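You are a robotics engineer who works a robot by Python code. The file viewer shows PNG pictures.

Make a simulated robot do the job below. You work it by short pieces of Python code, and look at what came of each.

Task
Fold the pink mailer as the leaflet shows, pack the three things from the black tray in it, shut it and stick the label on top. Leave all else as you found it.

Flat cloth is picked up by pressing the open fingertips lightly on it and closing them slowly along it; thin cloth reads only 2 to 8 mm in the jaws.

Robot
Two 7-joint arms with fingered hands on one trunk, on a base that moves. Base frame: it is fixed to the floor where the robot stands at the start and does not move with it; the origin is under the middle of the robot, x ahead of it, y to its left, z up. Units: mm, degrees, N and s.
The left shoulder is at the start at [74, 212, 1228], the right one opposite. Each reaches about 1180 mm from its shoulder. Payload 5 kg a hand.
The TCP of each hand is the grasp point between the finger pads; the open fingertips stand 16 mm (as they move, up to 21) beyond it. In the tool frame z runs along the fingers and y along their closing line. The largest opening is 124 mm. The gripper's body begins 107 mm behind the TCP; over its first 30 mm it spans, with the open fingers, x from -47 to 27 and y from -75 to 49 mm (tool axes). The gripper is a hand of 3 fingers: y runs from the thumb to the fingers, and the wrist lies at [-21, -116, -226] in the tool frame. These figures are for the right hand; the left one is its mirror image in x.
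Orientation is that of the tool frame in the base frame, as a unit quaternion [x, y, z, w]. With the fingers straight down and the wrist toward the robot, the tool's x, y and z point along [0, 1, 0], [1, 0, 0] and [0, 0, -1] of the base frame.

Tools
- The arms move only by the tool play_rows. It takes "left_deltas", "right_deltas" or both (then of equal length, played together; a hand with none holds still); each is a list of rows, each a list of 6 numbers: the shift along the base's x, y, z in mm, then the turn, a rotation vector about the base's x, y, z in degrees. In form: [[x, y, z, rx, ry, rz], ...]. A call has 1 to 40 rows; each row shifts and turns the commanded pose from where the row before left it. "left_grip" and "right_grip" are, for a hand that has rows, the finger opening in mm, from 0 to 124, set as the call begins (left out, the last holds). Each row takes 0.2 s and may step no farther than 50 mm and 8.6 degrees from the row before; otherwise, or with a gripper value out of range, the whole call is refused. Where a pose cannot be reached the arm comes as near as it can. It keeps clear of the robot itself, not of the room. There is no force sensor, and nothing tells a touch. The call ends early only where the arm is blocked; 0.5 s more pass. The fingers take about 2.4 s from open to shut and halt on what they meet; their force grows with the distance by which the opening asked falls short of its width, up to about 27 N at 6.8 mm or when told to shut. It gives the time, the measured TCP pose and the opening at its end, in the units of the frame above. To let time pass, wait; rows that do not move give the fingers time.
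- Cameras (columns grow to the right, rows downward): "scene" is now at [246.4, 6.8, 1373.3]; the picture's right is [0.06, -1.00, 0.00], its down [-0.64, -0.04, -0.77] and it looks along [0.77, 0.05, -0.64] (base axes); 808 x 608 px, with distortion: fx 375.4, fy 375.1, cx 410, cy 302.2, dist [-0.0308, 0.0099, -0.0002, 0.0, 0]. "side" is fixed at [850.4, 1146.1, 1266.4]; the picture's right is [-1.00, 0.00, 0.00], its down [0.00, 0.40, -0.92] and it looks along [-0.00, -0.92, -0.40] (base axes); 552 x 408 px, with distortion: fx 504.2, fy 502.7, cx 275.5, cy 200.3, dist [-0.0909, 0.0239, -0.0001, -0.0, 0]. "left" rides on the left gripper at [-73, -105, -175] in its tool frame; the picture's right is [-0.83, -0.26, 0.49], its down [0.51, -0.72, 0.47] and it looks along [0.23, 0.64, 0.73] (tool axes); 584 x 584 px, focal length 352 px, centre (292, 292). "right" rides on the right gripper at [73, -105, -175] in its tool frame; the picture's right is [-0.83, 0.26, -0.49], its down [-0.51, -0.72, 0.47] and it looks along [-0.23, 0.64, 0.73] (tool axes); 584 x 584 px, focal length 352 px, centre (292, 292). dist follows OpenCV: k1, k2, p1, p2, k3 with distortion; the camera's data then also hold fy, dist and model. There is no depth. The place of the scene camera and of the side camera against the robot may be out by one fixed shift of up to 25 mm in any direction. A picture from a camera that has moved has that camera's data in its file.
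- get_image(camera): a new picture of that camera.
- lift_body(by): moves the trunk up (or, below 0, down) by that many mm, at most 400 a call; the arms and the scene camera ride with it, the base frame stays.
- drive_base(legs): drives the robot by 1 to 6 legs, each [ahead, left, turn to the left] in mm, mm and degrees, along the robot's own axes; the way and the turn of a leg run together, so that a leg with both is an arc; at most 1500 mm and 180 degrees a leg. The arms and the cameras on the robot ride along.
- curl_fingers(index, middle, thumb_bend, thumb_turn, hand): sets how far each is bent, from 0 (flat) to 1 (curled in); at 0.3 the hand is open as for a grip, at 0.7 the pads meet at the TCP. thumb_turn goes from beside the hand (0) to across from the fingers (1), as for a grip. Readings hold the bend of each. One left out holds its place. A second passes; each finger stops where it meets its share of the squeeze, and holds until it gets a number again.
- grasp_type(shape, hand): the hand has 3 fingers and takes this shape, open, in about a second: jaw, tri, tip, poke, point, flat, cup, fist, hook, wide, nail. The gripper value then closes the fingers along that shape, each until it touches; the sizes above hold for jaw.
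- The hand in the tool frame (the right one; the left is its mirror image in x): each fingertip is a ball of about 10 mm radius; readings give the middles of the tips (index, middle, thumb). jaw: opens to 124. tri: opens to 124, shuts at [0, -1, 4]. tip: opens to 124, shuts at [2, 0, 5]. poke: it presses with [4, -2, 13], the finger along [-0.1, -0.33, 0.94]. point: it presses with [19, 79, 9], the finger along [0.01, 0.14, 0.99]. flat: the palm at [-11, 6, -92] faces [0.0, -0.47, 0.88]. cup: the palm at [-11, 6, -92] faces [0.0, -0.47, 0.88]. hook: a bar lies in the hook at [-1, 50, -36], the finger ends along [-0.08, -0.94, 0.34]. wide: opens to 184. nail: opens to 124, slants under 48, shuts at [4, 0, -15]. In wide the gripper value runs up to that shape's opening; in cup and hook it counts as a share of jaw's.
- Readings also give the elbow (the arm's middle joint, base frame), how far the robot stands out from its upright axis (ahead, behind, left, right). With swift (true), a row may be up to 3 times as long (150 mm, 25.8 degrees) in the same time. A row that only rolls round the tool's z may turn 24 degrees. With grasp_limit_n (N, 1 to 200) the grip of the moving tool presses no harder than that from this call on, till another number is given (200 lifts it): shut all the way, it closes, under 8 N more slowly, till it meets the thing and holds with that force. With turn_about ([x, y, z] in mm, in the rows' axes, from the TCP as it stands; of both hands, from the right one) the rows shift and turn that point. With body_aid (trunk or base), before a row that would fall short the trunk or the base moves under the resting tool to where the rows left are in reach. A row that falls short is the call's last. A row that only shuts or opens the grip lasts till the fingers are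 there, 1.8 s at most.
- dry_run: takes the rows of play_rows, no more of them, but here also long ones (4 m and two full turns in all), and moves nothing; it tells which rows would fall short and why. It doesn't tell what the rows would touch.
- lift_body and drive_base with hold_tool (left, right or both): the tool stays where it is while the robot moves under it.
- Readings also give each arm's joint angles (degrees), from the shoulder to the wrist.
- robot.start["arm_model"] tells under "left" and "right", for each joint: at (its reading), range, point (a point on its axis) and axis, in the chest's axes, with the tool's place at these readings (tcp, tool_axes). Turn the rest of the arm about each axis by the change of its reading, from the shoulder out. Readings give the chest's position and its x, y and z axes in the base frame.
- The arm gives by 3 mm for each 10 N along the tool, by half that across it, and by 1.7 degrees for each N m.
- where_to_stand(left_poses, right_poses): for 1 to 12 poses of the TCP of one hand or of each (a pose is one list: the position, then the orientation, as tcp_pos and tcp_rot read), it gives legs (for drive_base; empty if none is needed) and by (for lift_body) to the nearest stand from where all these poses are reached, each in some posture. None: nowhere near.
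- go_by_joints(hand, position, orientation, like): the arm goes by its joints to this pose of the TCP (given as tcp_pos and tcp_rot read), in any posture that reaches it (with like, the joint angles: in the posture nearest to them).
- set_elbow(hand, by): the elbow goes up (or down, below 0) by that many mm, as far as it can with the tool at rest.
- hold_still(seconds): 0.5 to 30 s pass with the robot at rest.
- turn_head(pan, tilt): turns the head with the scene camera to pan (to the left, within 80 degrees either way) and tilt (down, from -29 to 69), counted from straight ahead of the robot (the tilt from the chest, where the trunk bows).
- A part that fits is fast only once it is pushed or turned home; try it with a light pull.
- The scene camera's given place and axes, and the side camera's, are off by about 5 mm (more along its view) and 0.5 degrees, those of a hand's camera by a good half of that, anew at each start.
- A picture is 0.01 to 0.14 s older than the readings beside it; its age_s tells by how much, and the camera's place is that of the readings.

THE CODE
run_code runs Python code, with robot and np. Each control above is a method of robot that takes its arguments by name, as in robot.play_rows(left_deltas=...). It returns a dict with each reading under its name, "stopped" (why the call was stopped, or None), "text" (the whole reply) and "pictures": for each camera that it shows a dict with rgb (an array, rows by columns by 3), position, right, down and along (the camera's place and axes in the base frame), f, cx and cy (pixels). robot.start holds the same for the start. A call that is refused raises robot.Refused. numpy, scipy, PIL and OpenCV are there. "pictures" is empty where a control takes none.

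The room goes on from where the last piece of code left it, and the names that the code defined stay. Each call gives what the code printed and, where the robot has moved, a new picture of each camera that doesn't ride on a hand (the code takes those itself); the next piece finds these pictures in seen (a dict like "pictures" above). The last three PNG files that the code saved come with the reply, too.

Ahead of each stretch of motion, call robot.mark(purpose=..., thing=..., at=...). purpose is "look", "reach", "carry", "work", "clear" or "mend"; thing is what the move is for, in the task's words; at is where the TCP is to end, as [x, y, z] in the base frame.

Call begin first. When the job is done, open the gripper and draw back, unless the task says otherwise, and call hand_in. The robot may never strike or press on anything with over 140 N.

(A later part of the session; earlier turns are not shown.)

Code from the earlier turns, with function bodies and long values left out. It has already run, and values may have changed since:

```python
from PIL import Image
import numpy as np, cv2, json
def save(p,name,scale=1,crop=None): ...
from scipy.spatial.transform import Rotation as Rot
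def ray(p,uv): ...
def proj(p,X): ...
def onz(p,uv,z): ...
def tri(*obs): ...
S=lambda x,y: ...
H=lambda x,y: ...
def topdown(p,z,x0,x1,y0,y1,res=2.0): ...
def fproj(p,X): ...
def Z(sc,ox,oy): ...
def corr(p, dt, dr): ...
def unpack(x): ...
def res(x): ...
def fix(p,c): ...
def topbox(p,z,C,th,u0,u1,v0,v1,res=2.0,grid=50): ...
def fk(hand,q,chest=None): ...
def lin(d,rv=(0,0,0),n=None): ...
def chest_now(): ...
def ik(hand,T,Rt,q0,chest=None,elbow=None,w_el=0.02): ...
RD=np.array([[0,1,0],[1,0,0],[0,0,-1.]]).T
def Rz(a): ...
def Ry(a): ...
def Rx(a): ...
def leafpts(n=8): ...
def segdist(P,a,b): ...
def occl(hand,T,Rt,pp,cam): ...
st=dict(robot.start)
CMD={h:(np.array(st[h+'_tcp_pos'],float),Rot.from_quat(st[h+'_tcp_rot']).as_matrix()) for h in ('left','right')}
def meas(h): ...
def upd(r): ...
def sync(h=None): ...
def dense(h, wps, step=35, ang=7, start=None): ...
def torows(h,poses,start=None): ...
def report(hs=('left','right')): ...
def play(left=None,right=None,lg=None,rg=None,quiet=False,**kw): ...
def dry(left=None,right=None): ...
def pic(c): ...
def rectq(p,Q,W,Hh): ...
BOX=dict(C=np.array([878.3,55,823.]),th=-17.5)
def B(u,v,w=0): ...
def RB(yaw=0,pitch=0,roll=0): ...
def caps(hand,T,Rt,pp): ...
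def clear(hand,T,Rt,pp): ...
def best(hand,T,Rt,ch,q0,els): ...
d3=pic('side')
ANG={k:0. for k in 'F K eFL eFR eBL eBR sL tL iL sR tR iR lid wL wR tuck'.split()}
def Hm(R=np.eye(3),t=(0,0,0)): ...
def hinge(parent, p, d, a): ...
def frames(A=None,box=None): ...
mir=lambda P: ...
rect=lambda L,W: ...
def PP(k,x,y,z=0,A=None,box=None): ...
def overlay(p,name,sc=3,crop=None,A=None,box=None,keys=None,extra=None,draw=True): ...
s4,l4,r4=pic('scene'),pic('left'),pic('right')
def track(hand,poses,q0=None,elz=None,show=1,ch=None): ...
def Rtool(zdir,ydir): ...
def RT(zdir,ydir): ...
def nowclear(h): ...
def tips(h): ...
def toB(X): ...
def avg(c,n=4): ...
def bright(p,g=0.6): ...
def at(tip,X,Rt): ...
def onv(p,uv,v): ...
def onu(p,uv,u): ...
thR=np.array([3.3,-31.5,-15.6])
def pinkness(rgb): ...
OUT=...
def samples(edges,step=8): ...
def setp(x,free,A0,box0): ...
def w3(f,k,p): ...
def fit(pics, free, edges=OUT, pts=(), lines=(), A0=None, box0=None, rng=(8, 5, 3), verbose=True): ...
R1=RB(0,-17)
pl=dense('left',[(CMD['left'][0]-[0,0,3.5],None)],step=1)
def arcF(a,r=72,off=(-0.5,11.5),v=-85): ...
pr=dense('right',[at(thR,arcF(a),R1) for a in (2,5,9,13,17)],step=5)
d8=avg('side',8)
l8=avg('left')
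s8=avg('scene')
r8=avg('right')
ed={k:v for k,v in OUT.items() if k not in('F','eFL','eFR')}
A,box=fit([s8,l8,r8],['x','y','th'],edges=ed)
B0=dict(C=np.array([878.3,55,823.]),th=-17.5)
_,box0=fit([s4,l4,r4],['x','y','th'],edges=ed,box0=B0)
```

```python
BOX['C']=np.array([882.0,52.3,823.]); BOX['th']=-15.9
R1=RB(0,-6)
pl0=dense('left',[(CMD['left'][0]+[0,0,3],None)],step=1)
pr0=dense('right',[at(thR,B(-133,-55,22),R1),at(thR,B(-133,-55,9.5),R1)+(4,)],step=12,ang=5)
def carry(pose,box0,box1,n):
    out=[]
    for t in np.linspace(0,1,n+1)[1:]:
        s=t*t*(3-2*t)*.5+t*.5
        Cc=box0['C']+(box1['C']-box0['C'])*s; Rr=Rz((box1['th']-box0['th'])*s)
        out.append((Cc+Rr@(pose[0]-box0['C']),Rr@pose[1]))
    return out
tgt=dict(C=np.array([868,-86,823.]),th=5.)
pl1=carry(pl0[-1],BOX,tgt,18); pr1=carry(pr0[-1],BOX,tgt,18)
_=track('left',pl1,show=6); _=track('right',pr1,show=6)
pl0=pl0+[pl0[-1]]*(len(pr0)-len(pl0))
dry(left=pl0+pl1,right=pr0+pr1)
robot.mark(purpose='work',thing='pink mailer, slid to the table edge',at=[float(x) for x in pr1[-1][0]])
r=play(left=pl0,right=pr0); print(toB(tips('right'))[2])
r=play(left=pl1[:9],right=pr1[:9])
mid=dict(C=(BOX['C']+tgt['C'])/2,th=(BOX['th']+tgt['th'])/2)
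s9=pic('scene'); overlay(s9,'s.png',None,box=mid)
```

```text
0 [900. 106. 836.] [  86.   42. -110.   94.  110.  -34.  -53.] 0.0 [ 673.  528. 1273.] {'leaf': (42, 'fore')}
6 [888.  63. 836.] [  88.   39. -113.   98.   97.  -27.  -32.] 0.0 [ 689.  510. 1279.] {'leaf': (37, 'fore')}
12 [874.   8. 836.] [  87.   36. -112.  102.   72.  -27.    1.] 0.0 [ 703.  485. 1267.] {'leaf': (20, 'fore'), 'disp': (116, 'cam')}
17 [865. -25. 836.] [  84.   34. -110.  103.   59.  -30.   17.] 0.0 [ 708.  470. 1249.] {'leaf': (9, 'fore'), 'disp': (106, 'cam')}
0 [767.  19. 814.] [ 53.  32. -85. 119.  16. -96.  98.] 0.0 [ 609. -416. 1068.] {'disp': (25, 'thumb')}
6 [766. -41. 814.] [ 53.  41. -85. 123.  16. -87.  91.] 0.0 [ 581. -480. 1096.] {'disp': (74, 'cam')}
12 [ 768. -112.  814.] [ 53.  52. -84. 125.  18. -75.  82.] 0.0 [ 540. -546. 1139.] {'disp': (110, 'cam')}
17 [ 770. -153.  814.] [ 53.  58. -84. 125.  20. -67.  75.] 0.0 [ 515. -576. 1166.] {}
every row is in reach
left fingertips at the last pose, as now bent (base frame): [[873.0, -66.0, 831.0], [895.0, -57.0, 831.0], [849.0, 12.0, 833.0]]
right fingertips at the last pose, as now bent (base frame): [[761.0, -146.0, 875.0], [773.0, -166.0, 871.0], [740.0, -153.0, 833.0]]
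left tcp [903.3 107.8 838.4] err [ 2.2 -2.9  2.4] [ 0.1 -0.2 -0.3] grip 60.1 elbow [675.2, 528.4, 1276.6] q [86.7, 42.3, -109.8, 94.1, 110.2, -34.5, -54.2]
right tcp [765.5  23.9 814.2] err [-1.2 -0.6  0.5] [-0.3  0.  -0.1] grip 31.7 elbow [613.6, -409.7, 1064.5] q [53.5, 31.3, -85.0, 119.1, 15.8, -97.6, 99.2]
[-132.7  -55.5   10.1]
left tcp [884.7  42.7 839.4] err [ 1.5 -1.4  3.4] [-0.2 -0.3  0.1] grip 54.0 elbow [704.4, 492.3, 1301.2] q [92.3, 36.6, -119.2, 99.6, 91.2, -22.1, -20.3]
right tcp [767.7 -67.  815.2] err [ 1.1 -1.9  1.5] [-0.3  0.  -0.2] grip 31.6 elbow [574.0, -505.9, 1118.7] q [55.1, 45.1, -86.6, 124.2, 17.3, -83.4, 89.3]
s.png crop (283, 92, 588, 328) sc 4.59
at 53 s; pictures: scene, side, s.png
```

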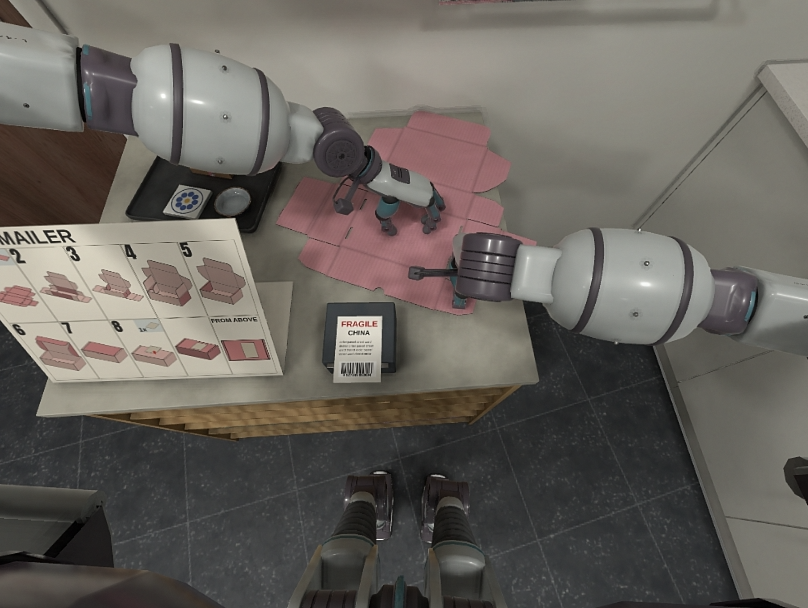

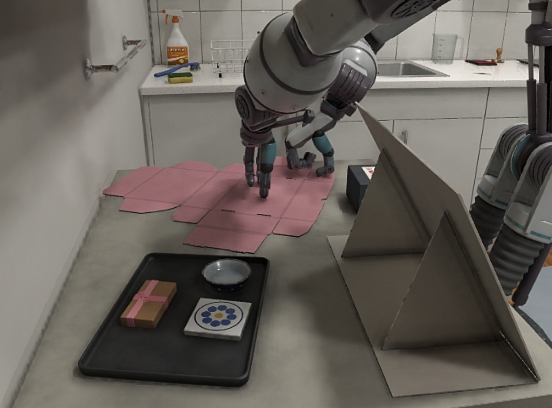

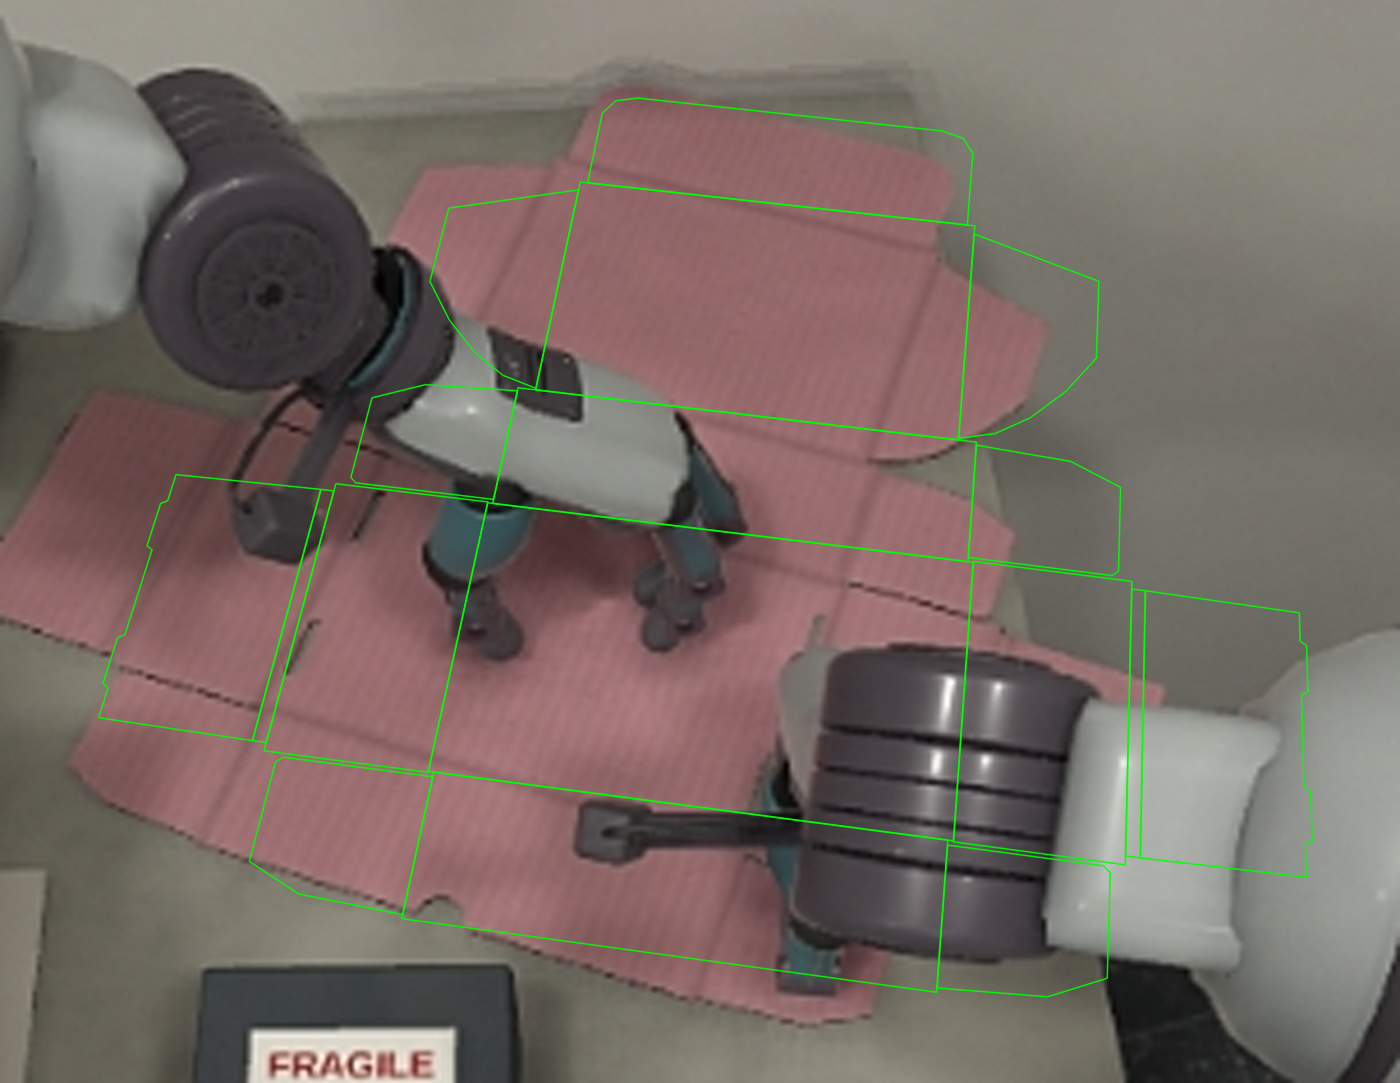

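```python
def caps(hand,T,Rt,pp):
    sx=1 if hand=='right' else -1
    W=lambda x,y,z:T+Rt@np.array([x*sx,y,z]); F=lambda t:pp[3]+(pp[5]-pp[3])*t
    return [('upper',pp[1],pp[3],70),('bulb',F(.50),F(.62),82),('fore',pp[3],pp[5],52),('wrist',pp[5],pp[5]+.01,62),('palm',pp[6],W(-8,30,-85),35),('cam',W(73,-105,-175),W(73,-105,-176),28),('fing',W(-4,40,-80),W(-4,60,0),22),('thumb',W(0,-55,-110),W(0,-60,0),16)]
def drawarm(p,name,sc=2):
    im=cv2.resize(p['rgb'],None,fx=sc,fy=sc,interpolation=cv2.INTER_CUBIC)
    for h in ('left','right'):
        T,Rt,pp=fk(h,st[h+'_joint angles'],chest_now())
        for n,a,b,r in caps(h,T,Rt,pp):
            if n=='upper': continue
            for X in (a,b):
                uv=fproj(p,X)[0]; z=(X-p['position'])@p['along']
                if z>100: cv2.circle(im,(int(uv[0]*sc),int(uv[1]*sc)),int(r*p['f']/z*sc),(0,255,0),1)
    Image.fromarray(im).save(name)
drawarm(s9,'s.png'); drawarm(pic('side'),'d.png'); print(nowclear('left'))
A,box=fit([s9,pic('left'),pic('right')],['x','y','th'])
```

```text
{'leaf': (45, 'bulb')}
pose [882.   54.4 823. ] -15.95 {} rms 0.64 [164, 29, 63]
at 53 s; pictures: s.png, d.png
```

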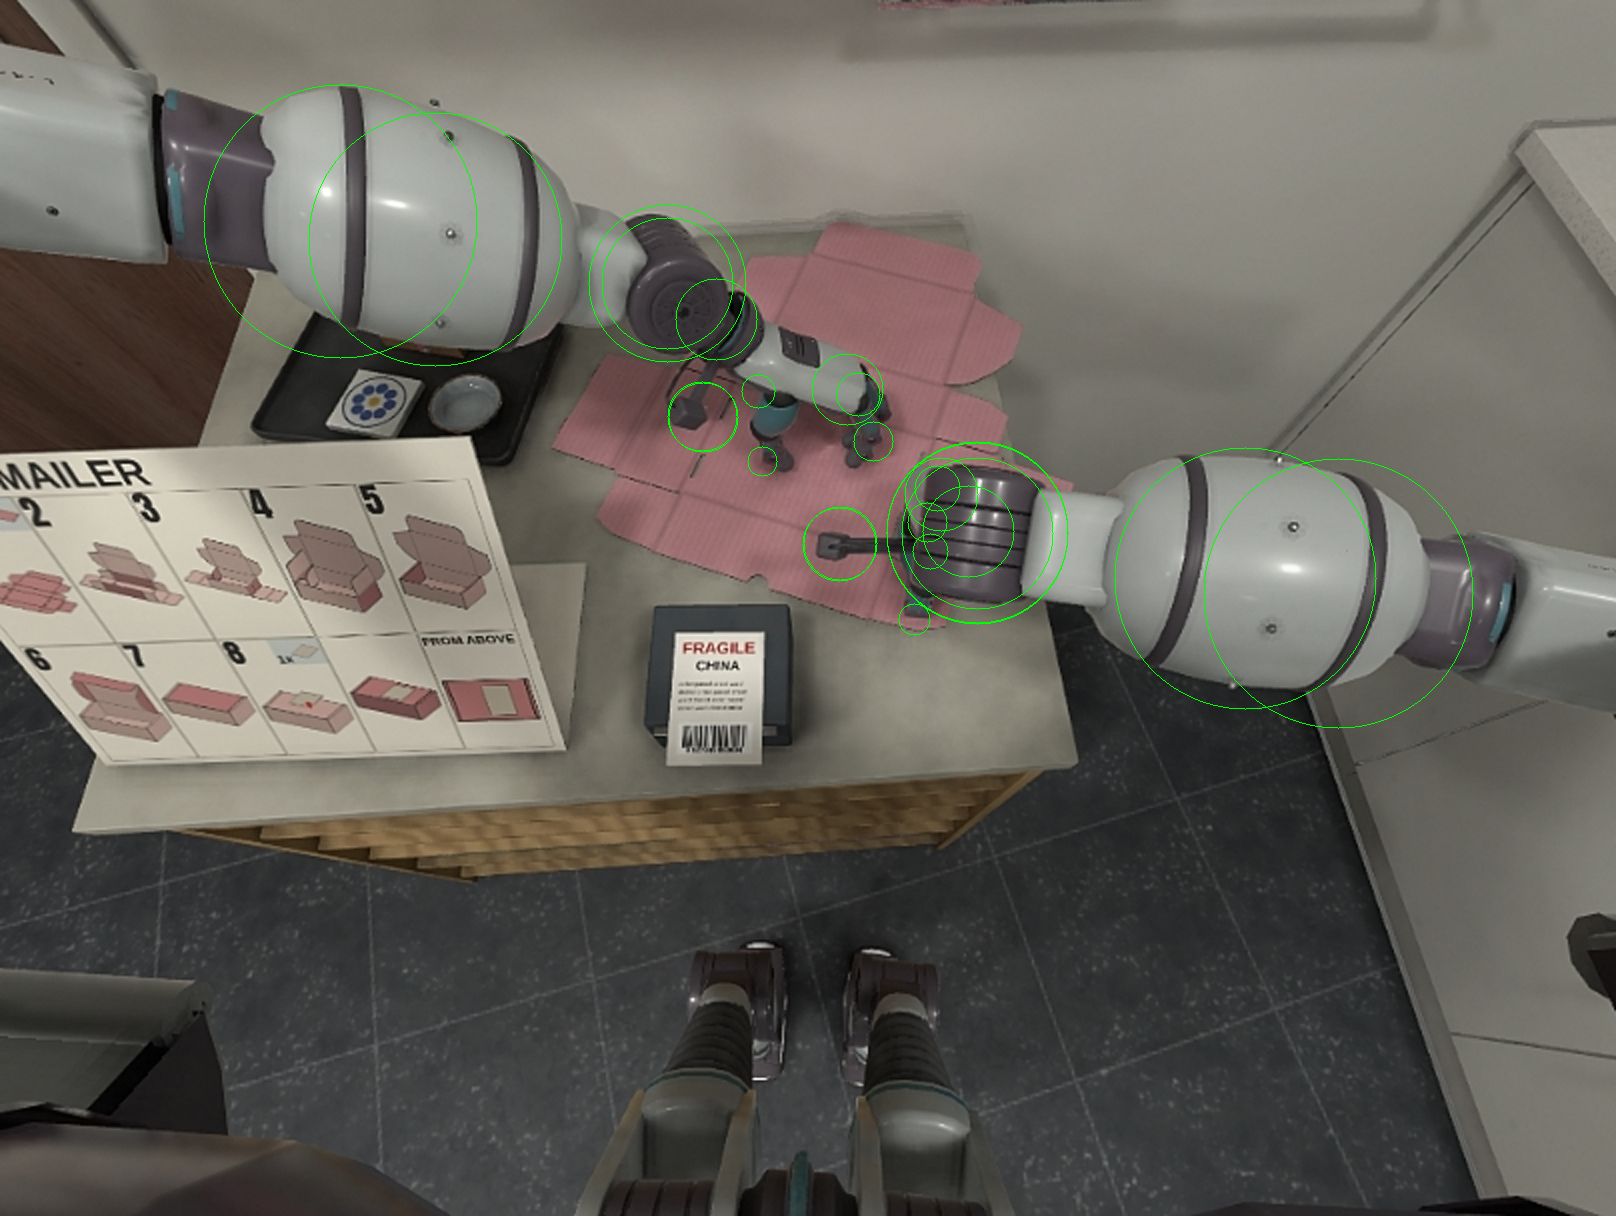

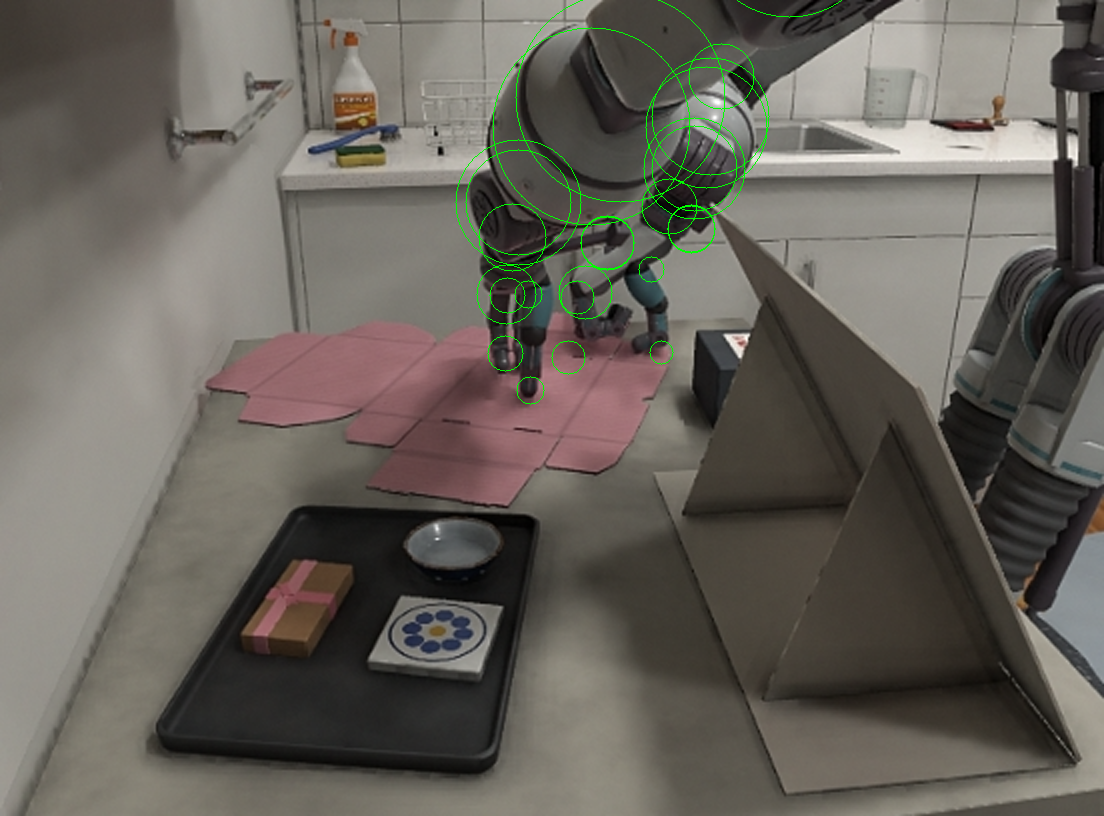

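```python
def caps(hand,T,Rt,pp):
    sx=1 if hand=='right' else -1
    W=lambda x,y,z:T+Rt@np.array([x*sx,y,z]); F=lambda t:pp[3]+(pp[5]-pp[3])*t
    return [('upper',pp[1],pp[3],70),('bulb',F(.55),F(.65),78),('fore',pp[3],pp[5],48),('wrist',pp[5],pp[5]+.01,58),('palm',pp[6],W(-8,30,-85),32),('cam',W(73,-105,-175),W(73,-105,-176),22),('fing',W(-4,40,-80),W(-4,60,0),22),('thumb',W(0,-55,-110),W(0,-60,0),16)]
BOX['C']=np.array([882.0,54.0,823.]); BOX['th']=-15.95
tgt=dict(C=np.array([868,-88,823.]),th=5.)
def Bx(box,u,v,w=0): return box['C']+Rz(box['th'])@np.array([u,v,w],float)
Rw=RT((0,1,0),(0,0,-1))
pr0=dense('right',[(CMD['right'][0]+[0,-10,60],RB(25,0))],step=25)
pl0=dense('left',[(CMD['left'][0]+[0,0,25],None)],step=10)
Rh=Rot.from_rotvec(Rot.from_matrix(Rw@RB(25).T).as_rotvec()*.55).as_matrix()@RB(25)
pr1=dense('right',[(B(90,-255,120),Rh),(B(255,-215,5),Rw)],step=35,ang=8,start=pr0[-1])
HL=(Bx(tgt,-30,72,38),Rz(5-82)@RD)
pl1=dense('left',[HL],step=6,ang=1,start=pl0[-1])
_=track('right',pr0+pr1,show=4); _=track('left',pl0+pl1,show=6)
dry(right=pr0+pr1,left=pl0+pl1)
```

```text
0 [767. -68. 834.] [ 56.  47. -86. 127.  16. -81.  85.] 0.0 [ 568. -517. 1128.] {'disp': (107, 'cam')}
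4 [ 793. -103.  888.] [ 56.  56. -78. 128.  29. -70.  81.] 0.0 [ 536. -566. 1171.] {}
8 [ 846. -160.  915.] [ 55.  61. -67. 118.  57. -61.  84.] 0.0 [ 506. -596. 1199.] {}
12 [ 898. -216.  943.] [ 53.  64. -60. 105.  83. -58.  85.] 0.0 [ 492. -606. 1209.] {}
16 [ 983. -219.  886.] [ 53.  55. -62.  83. 103. -54.  87.] 0.0 [ 534. -563. 1164.] {}
20 [1068. -223.  828.] [ 53.  43. -62.  60. 123. -55.  89.] 0.0 [ 582. -495. 1115.] {}
0 [883.  44. 844.] [  93.   37. -119.  100.   92.  -23.  -20.] 0.0 [ 705.  495. 1305.] {'leaf': (51, 'bulb')}
6 [869.  26. 861.] [  93.   37. -118.  103.   85.  -24.  -13.] 0.0 [ 708.  493. 1311.] {'leaf': (50, 'bulb')}
12 [847.  -1. 861.] [  93.   35. -118.  106.   76.  -25.   -2.] 0.0 [ 714.  481. 1304.] {'leaf': (41, 'bulb')}
16 [832. -19. 861.] [  92.   34. -117.  107.   71.  -26.    4.] 0.0 [ 718.  473. 1297.] {'leaf': (37, 'bulb'), 'disp': (117, 'thumb')}
every row is in reach
left fingertips at the last pose, as now bent (base frame): [[832.0, -58.0, 856.0], [856.0, -54.0, 856.0], [823.0, 18.0, 858.0]]
right fingertips at the last pose, as now bent (base frame): [[1059.0, -284.0, 842.0], [1040.0, -275.0, 832.0], [1065.0, -240.0, 859.0]]
at 53 s; pictures: scene, side
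```

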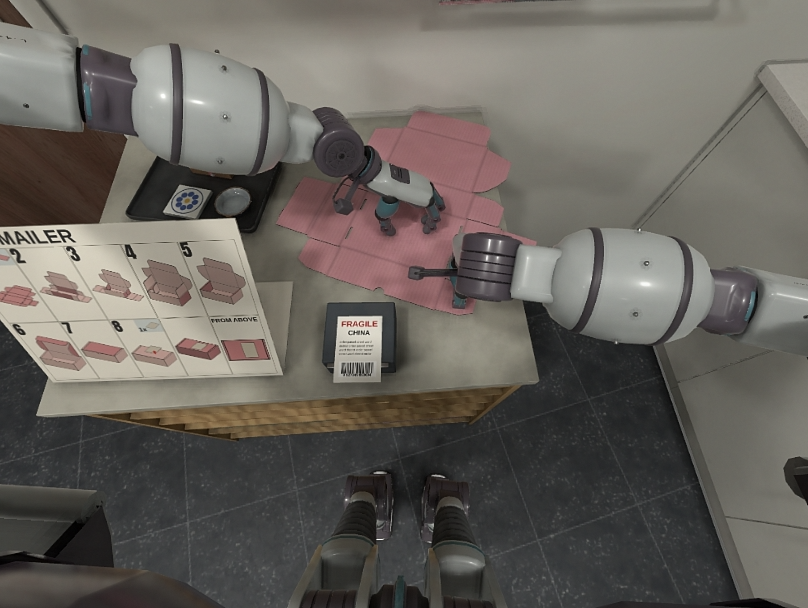

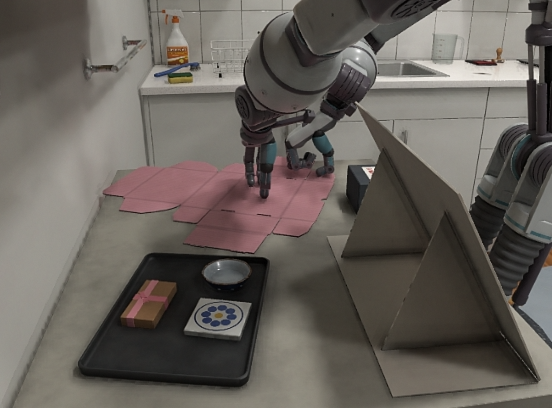

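```python
robot.mark(purpose='reach',thing='lid wing of the pink mailer',at=[float(x) for x in B(255,-163,-1)])
r=play(left=pl0,right=pr0,quiet=True)
r=upd(robot.grasp_type(shape='jaw',hand='right'))
r=play(right=pr1,rg=50); print(st['right_fingertips'],toB(tips('right')))
overlay(bright(pic('right')),'r.png',2,(0,0,584,584),extra=tips('right'))
```

```text
right tcp [1067.9 -224.4  826.9] err [-0.2 -1.6 -1.1] [0.1 0.2 0.1] grip 49.1 elbow [581.8, -494.3, 1113.1] q [52.6, 42.7, -60.1, 59.3, 122.1, -55.6, 89.5]
[[8.5, 34.5, 5.6], [-16.6, 34.9, 5.2], [0.3, -35.9, 3.8]] [[ 263.6 -211.   -30.6]
 [ 238.5 -211.4  -30.9]
 [ 255.7 -212.8   39.8]]
r.png crop (0, 0, 584, 584) sc 2
at 60 s; pictures: scene, side, r.png
```

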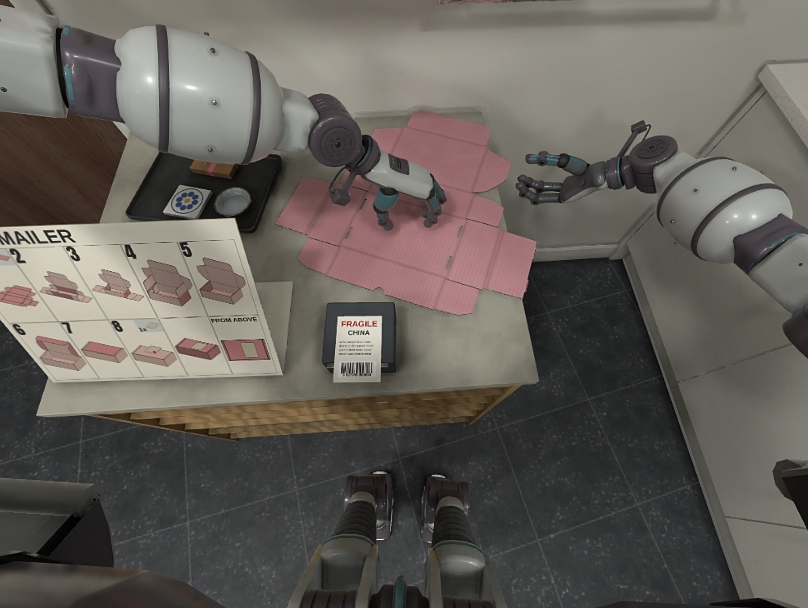

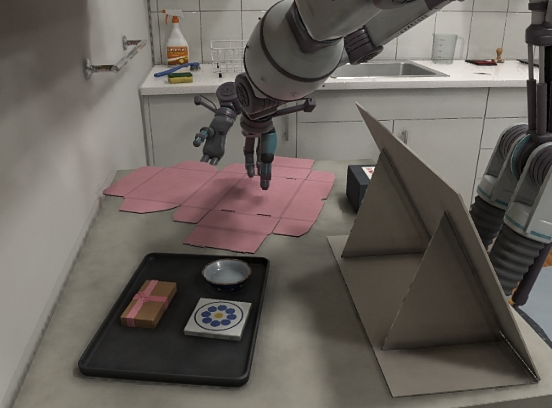

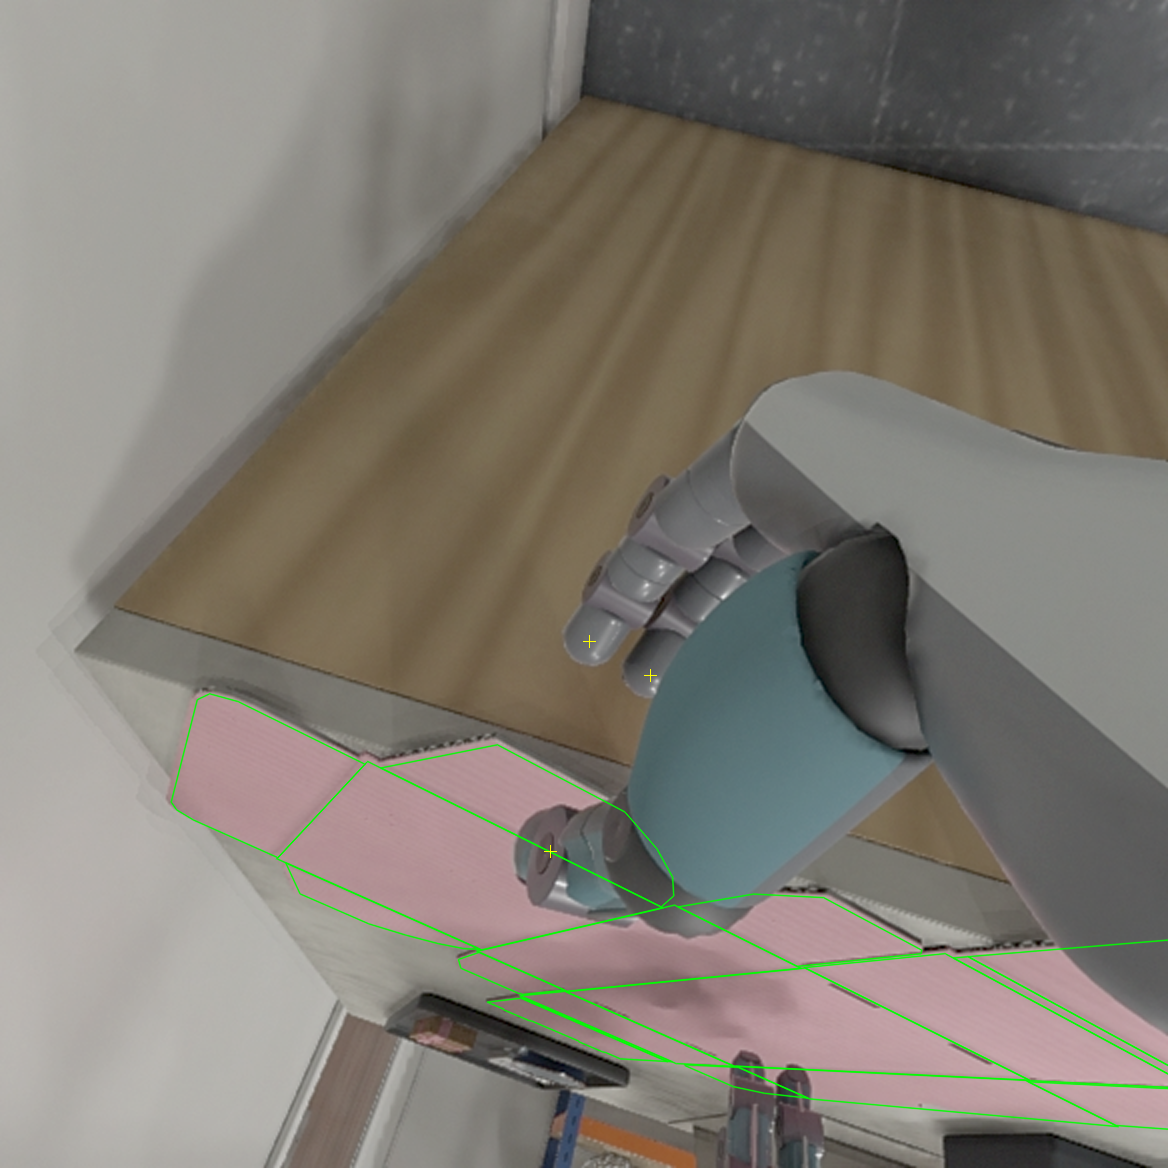

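```python
r=play(right=dense('right',[(B(255,-175,0),Rw),(B(255,-162,0),Rw,7)],step=20),rg=30)
r=play(right=[CMD['right']],rg=0); print(st['right_fingertips'],toB(tips('right')))
overlay(bright(pic('right')),'r.png',3,(0,200,450,584),extra=tips('right'))
```

```text
right tcp [1084.2 -172.1  822. ] err [ 1.5 -0.3 -1. ] [-0.   0.3  0.1] grip 29.4 elbow [599.1, -470.5, 1102.9] q [54.3, 39.3, -62.3, 59.2, 120.3, -52.7, 92.5]
right tcp [1083.9 -172.6  821.7] err [ 1.2 -0.8 -1.3] [-0.1  0.2 -0.1] grip 0.2 elbow [599.1, -470.5, 1102.9] q [54.3, 39.3, -62.3, 59.3, 120.3, -52.6, 92.5]
[[9.2, 8.6, 5.0], [-15.4, 7.9, 4.9], [0.4, -11.1, 3.8]] [[ 265.6 -157.4   -9.9]
 [ 241.  -157.5   -9.2]
 [ 256.8 -158.6    9.8]]
r.png crop (0, 200, 450, 584) sc 3
at 63 s; pictures: scene, side, r.png
```

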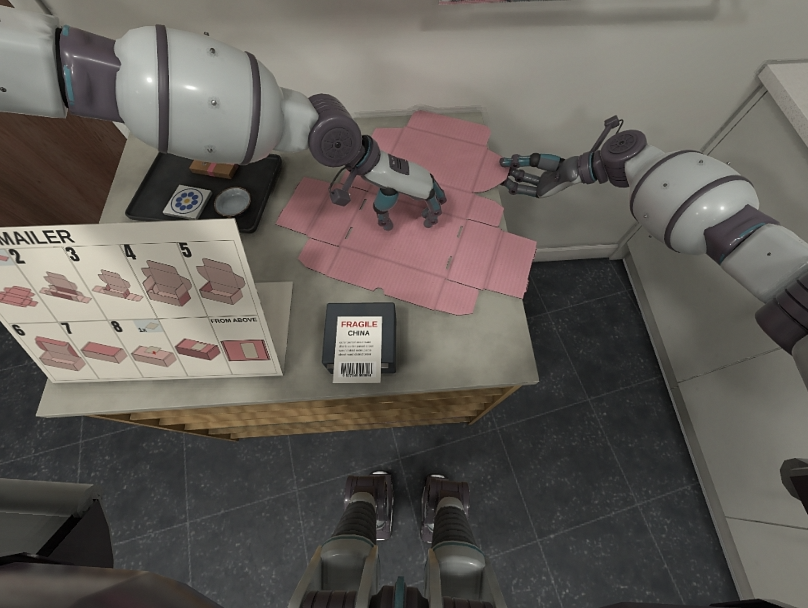

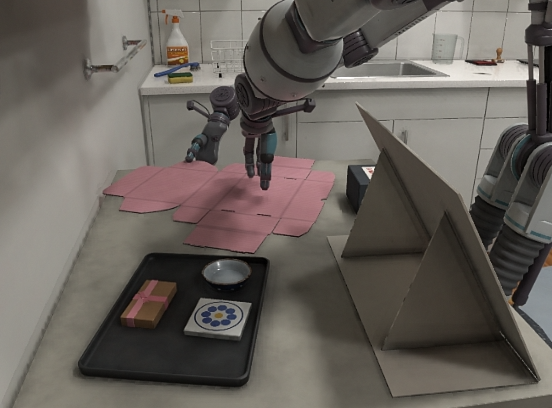

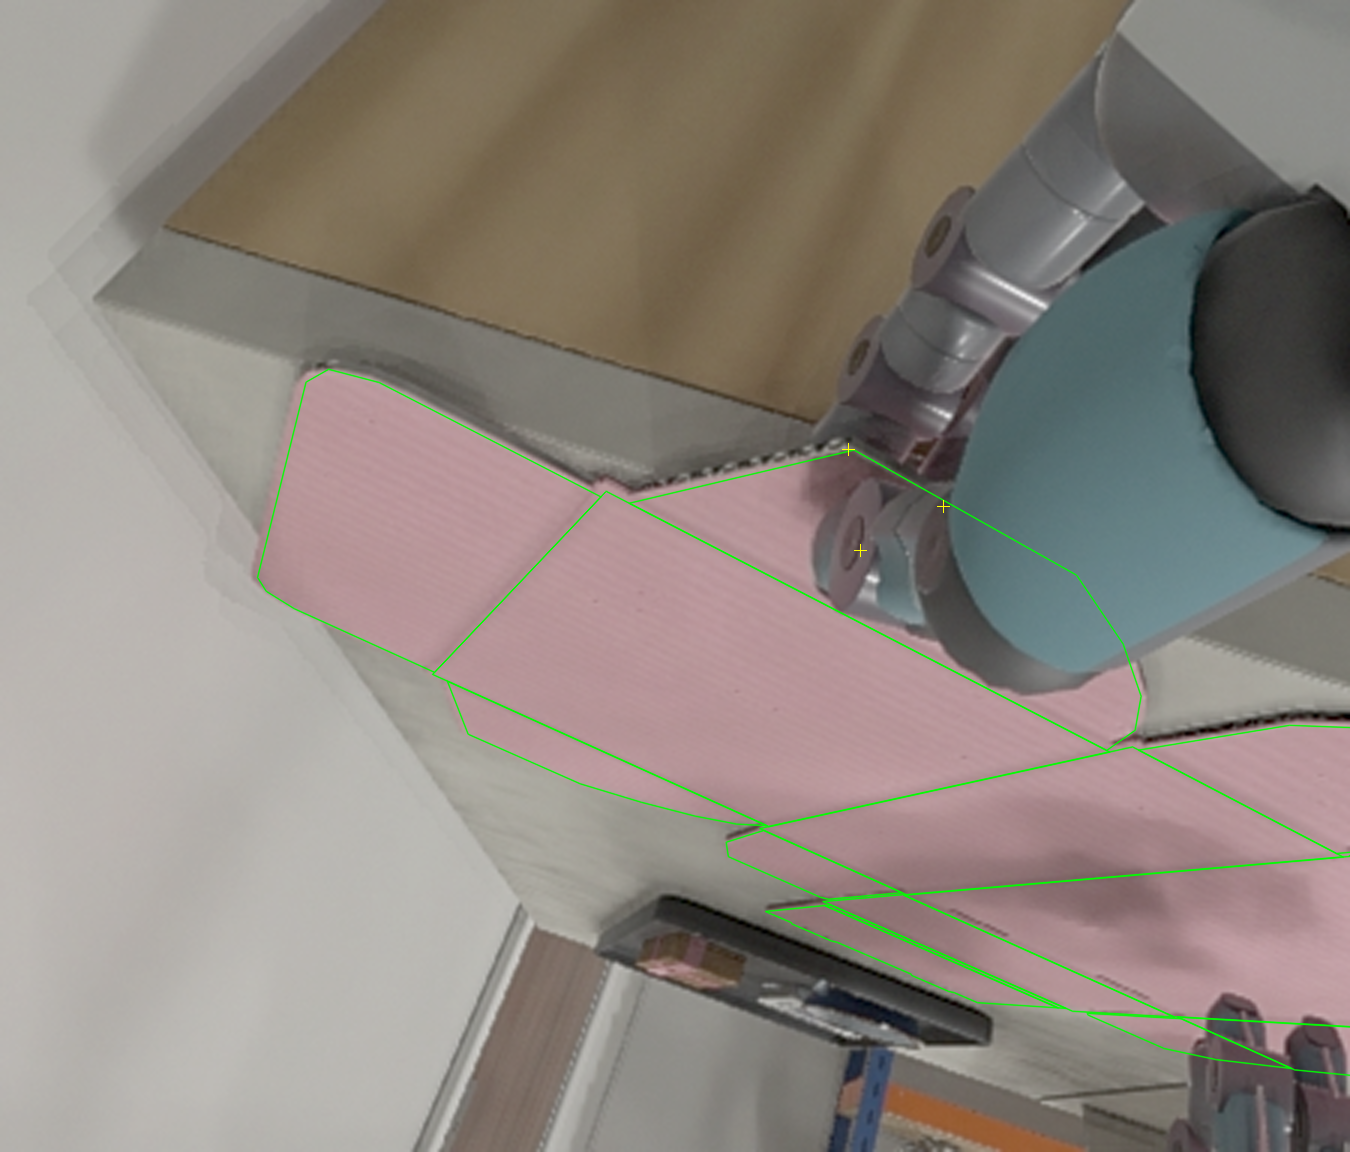

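```python
tgt=dict(C=np.array([866,-88,823.]),th=5.)
m1=dict(C=np.array([872,25,824.5]),th=-13.)
pr=carry(CMD['right'],BOX,m1,4); tg2=dict(C=tgt['C']+[0,0,1.5],th=5.); pr+=carry(pr[-1],m1,tg2,12)
HL=(Bx(tgt,-15,70,36),Rz(5-92)@RD)
pl=dense('left',[HL],step=5,ang=1.5)
_=track('left',pl,show=16); _=track('right',pr,show=16)
robot.mark(purpose='carry',thing='pink mailer, to the table edge',at=[float(x) for x in pr[-1][0]])
r=play(left=pl,right=pr)
s10=pic('scene'); A,box=fit([s10,pic('left'),pic('side')],['x','y','th'],box0=tgt,rng=(25,12,6,3)); overlay(s10,'s.png',None,box=box); print(nowclear('left'))
```

```text
0 [881.  40. 861.] [  95.   37. -119.  102.   92.  -23.  -20.] 0.0 [ 707.  495. 1318.] {'leaf': (59, 'bulb')}
14 [845. -20. 859.] [  92.   32. -117.  102.   93.  -26.  -25.] 0.0 [ 726.  459. 1302.] {'leaf': (55, 'bulb')}
0 [1083. -176.  823.] [ 54.  39. -62.  59. 121. -53.  92.] 0.0 [ 600. -469. 1105.] {}
15 [1134. -227.  824.] [ 70.  20. -63.   9. 119. -84.  60.] 42.9 [ 721. -323. 1156.] {}
left tcp [854.6  -6.8 860.9] err [ 9.6 12.8  1.9] [ 0.  -0.5  2.2] grip 60.7 elbow [728.5, 466.2, 1313.5] q [94.0, 32.8, -118.8, 102.4, 92.2, -24.5, -22.5]
right tcp [1117.2 -215.6  826.5] err [-16.9  11.6   2. ] [ 0.   0.  -6.5] grip 0.1 elbow [728.0, -294.4, 1155.7] q [70.5, 16.2, -64.9, 1.0, 123.6, -84.9, 59.0]
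pose [876.6 -31.5 823. ] -5.17 {} rms 1.14 [173, 47, 182]
s.png crop (290, 92, 595, 328) sc 4.59
{'leaf': (58, 'bulb')}
at 66 s; pictures: scene, side, s.png
```

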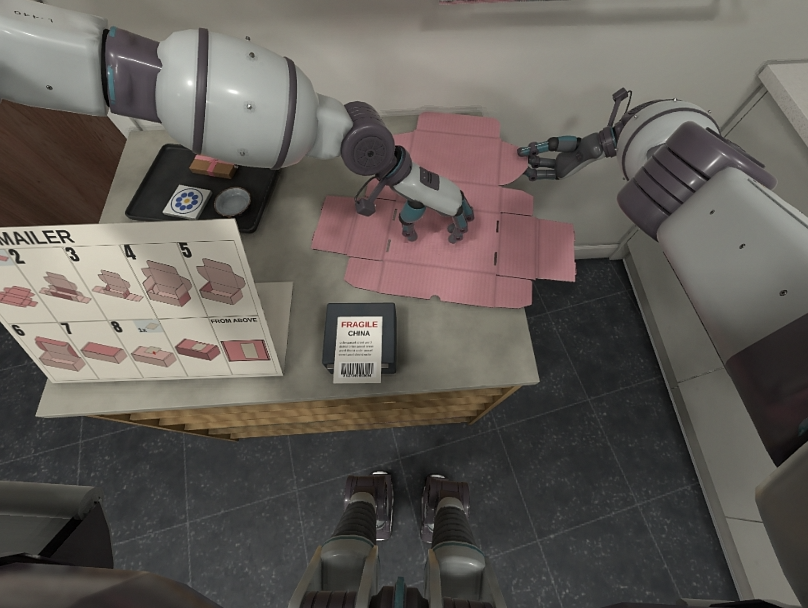

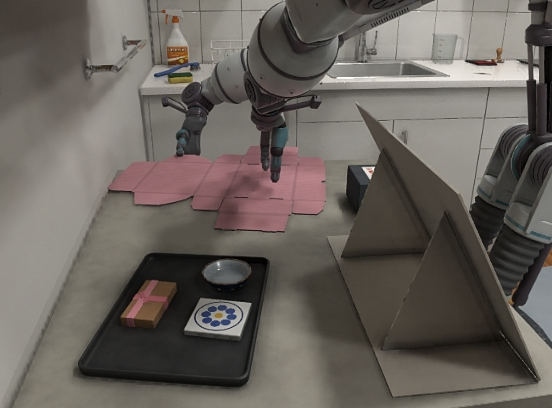

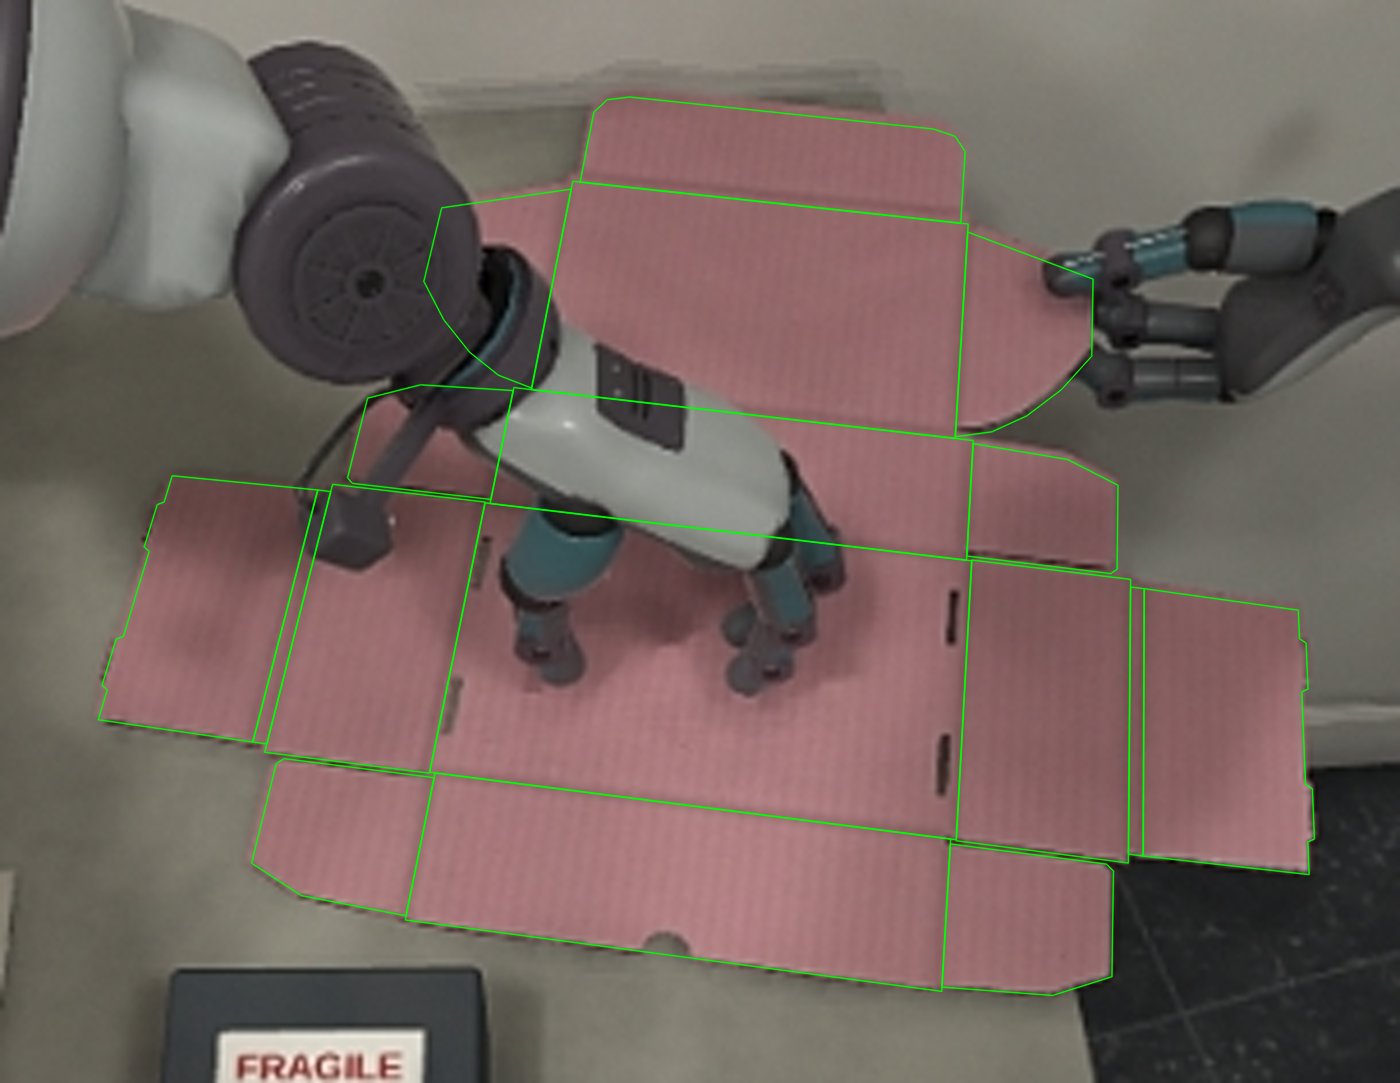

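```python
print(r['text'][-700:])
BOX.update(C=np.array([876.6,-31.5,823.]),th=-5.1)
sync()
def about(pose,X,Rr): return (X+Rr@(pose[0]-X),Rr@pose[1])
tgt=dict(C=np.array([852,-106,823.]),th=2.)
def drag_path(n=12,pitch=20):
    out=[]
    for i,(p,Rr) in enumerate(carry(CMD['right'],BOX,tgt,n)):
        a=pitch*min(1,(i+1)/n*1.6); ax=Rr[:,0]
        out.append(about((p,Rr),p+Rr[:,2]*5,Rot.from_rotvec(-ax*np.radians(a)).as_matrix()))
    return out
pr=drag_path(); print(pr[-1][1][:,2].round(2))
_=track('right',pr,show=2); dry(right=pr)
```

```text
gertips: [[8.8, 7.7, 4.2], [-15.4, 7.9, 4.9], [0.4, -10.5, 3.2]]
right_joint angles: [70.5, 16.2, -64.9, 1.0, 123.6, -84.9, 59.0]
right_elbow: [728.0, -294.4, 1155.7]
right hand out of reach, approached as far as the arm can: row 12 (row 12: the arm is stretched; short by 4.0 mm and 1.0 degrees)
left joints allow a turn about the tool's z of: [170.0, 0.0]
right joints allow a turn about the tool's z of: [0.0, 0.0]
trunk travel left (down, up): [-552.0, 11.0]
robot x, y, heading: [300.8, 19.9, 0.5]
stands out: [903.0, 260.0, 536.0, 539.0]
chest position: [292.4, 18.9, 1372.5]
chest axes: [[0.9861, 0.0037, -0.1659], [-0.0039, 1.0, -0.0006], [0.1659, 0.0012, 0.9861]]
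head pan, tilt: [3.1, 65.9]
[-0.1  0.9 -0.3]
0 [1117. -218.  827.] [ 71.  17. -66.   2. 122. -84.  60.] 5.3 [ 731. -296. 1158.] {}
2 [1117. -225.  827.] [ 72.  16. -68.   2. 119. -84.  61.] 13.2 [ 736. -294. 1167.] {}
4 [1116. -233.  828.] [ 74.  16. -70.   2. 115. -83.  62.] 19.8 [ 740. -292. 1175.] {}
6 [1115. -242.  828.] [ 75.  16. -71.   2. 110. -83.  62.] 26.3 [ 745. -289. 1183.] {'rail': (113, 'wrist')}
8 [1115. -250.  828.] [ 75.  16. -70.   2. 108. -83.  61.] 24.0 [ 746. -291. 1186.] {'rail': (109, 'wrist')}
10 [1114. -256.  828.] [ 75.  16. -68.   2. 106. -83.  60.] 19.8 [ 745. -294. 1188.] {'rail': (109, 'wrist')}
11 [1113. -259.  828.] [ 75.  16. -68.   2. 105. -83.  60.] 18.3 [ 745. -295. 1188.] {'rail': (109, 'cam')}
right hand would fall short: row 3, 5, 7, 10 (row 3: joint 4 at its end (1 is at the shoulder); short by 4.0 mm and 3.0 degrees; another posture of the arm reaches the last pose; with body_aid the robot looks for a place from which the rows are in reach)
right fingertips at the last pose, as now bent (base frame): [[1123.0, -258.0, 818.0], [1099.0, -260.0, 817.0], [1114.0, -254.0, 834.0]]
at 66 s; pictures: scene, side
```

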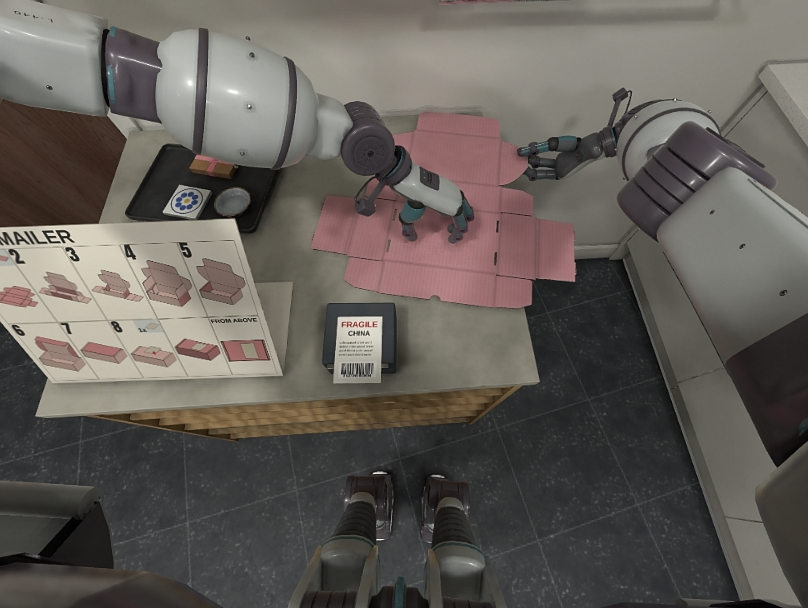

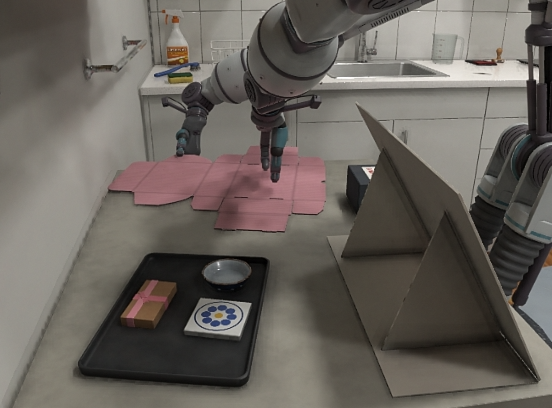

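```python
r=upd(robot.lift_body(by=-70,hold_tool='both')); print(r['text']); report(); print(nowclear('left'))
```

```text
time_s: 67.2
left_tcp_pos: [854.6, -7.2, 861.4]
left_tcp_rot: [0.999, 0.045, 0.004, 0.0]
left_grip_width: 60.7
left_shape: jaw
left_bend: [0.5, 0.51, 0.51, 1.0]
left_fingertips: [[-9.0, 40.5, 5.2], [15.9, 41.1, 5.2], [-0.1, -40.8, 3.9]]
left_joint angles: [94.7, 32.9, -118.8, 102.9, 91.6, -24.6, -21.8]
left_elbow: [728.0, 466.5, 1310.6]
right_tcp_pos: [1117.3, -216.3, 824.6]
right_tcp_rot: [-0.706, 0.01, -0.01, 0.708]
right_grip_width: 0.1
right_shape: jaw
right_bend: [0.71, 0.7, 0.7, 1.0]
right_fingertips: [[8.8, 7.7, 4.2], [-15.4, 7.9, 4.9], [1.0, -9.5, 3.1]]
right_joint angles: [70.7, 16.7, -62.8, 2.0, 121.9, -85.0, 59.4]
right_elbow: [730.8, -297.8, 1155.6]
right hand out of reach, approached as far as the arm can: row 1
trunk travel left (down, up): [-551.0, 13.0]
robot x, y, heading: [300.8, 19.8, 0.5]
stands out: [904.0, 260.0, 536.0, 542.0]
chest position: [293.7, 18.2, 1369.5]
chest axes: [[0.9846, 0.0038, -0.1749], [-0.0038, 1.0, 0.0001], [0.1749, 0.0006, 0.9846]]
head pan, tilt: [3.1, 65.9]
left tcp [854.6  -7.2 861.4] err [ 0.  -0.4  0.5] [0. 0. 0.] grip 60.7 elbow [728.0, 466.5, 1310.6] q [94.7, 32.9, -118.8, 102.9, 91.6, -24.6, -21.8]
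right tcp [1117.3 -216.3  824.6] err [ 0.1 -0.7 -1.9] [ 0.2 -0.  -0.2] grip 0.1 elbow [730.8, -297.8, 1155.6] q [70.7, 16.7, -62.8, 2.0, 121.9, -85.0, 59.4]
{'leaf': (57, 'bulb')}
at 67 s; pictures: scene, side
```

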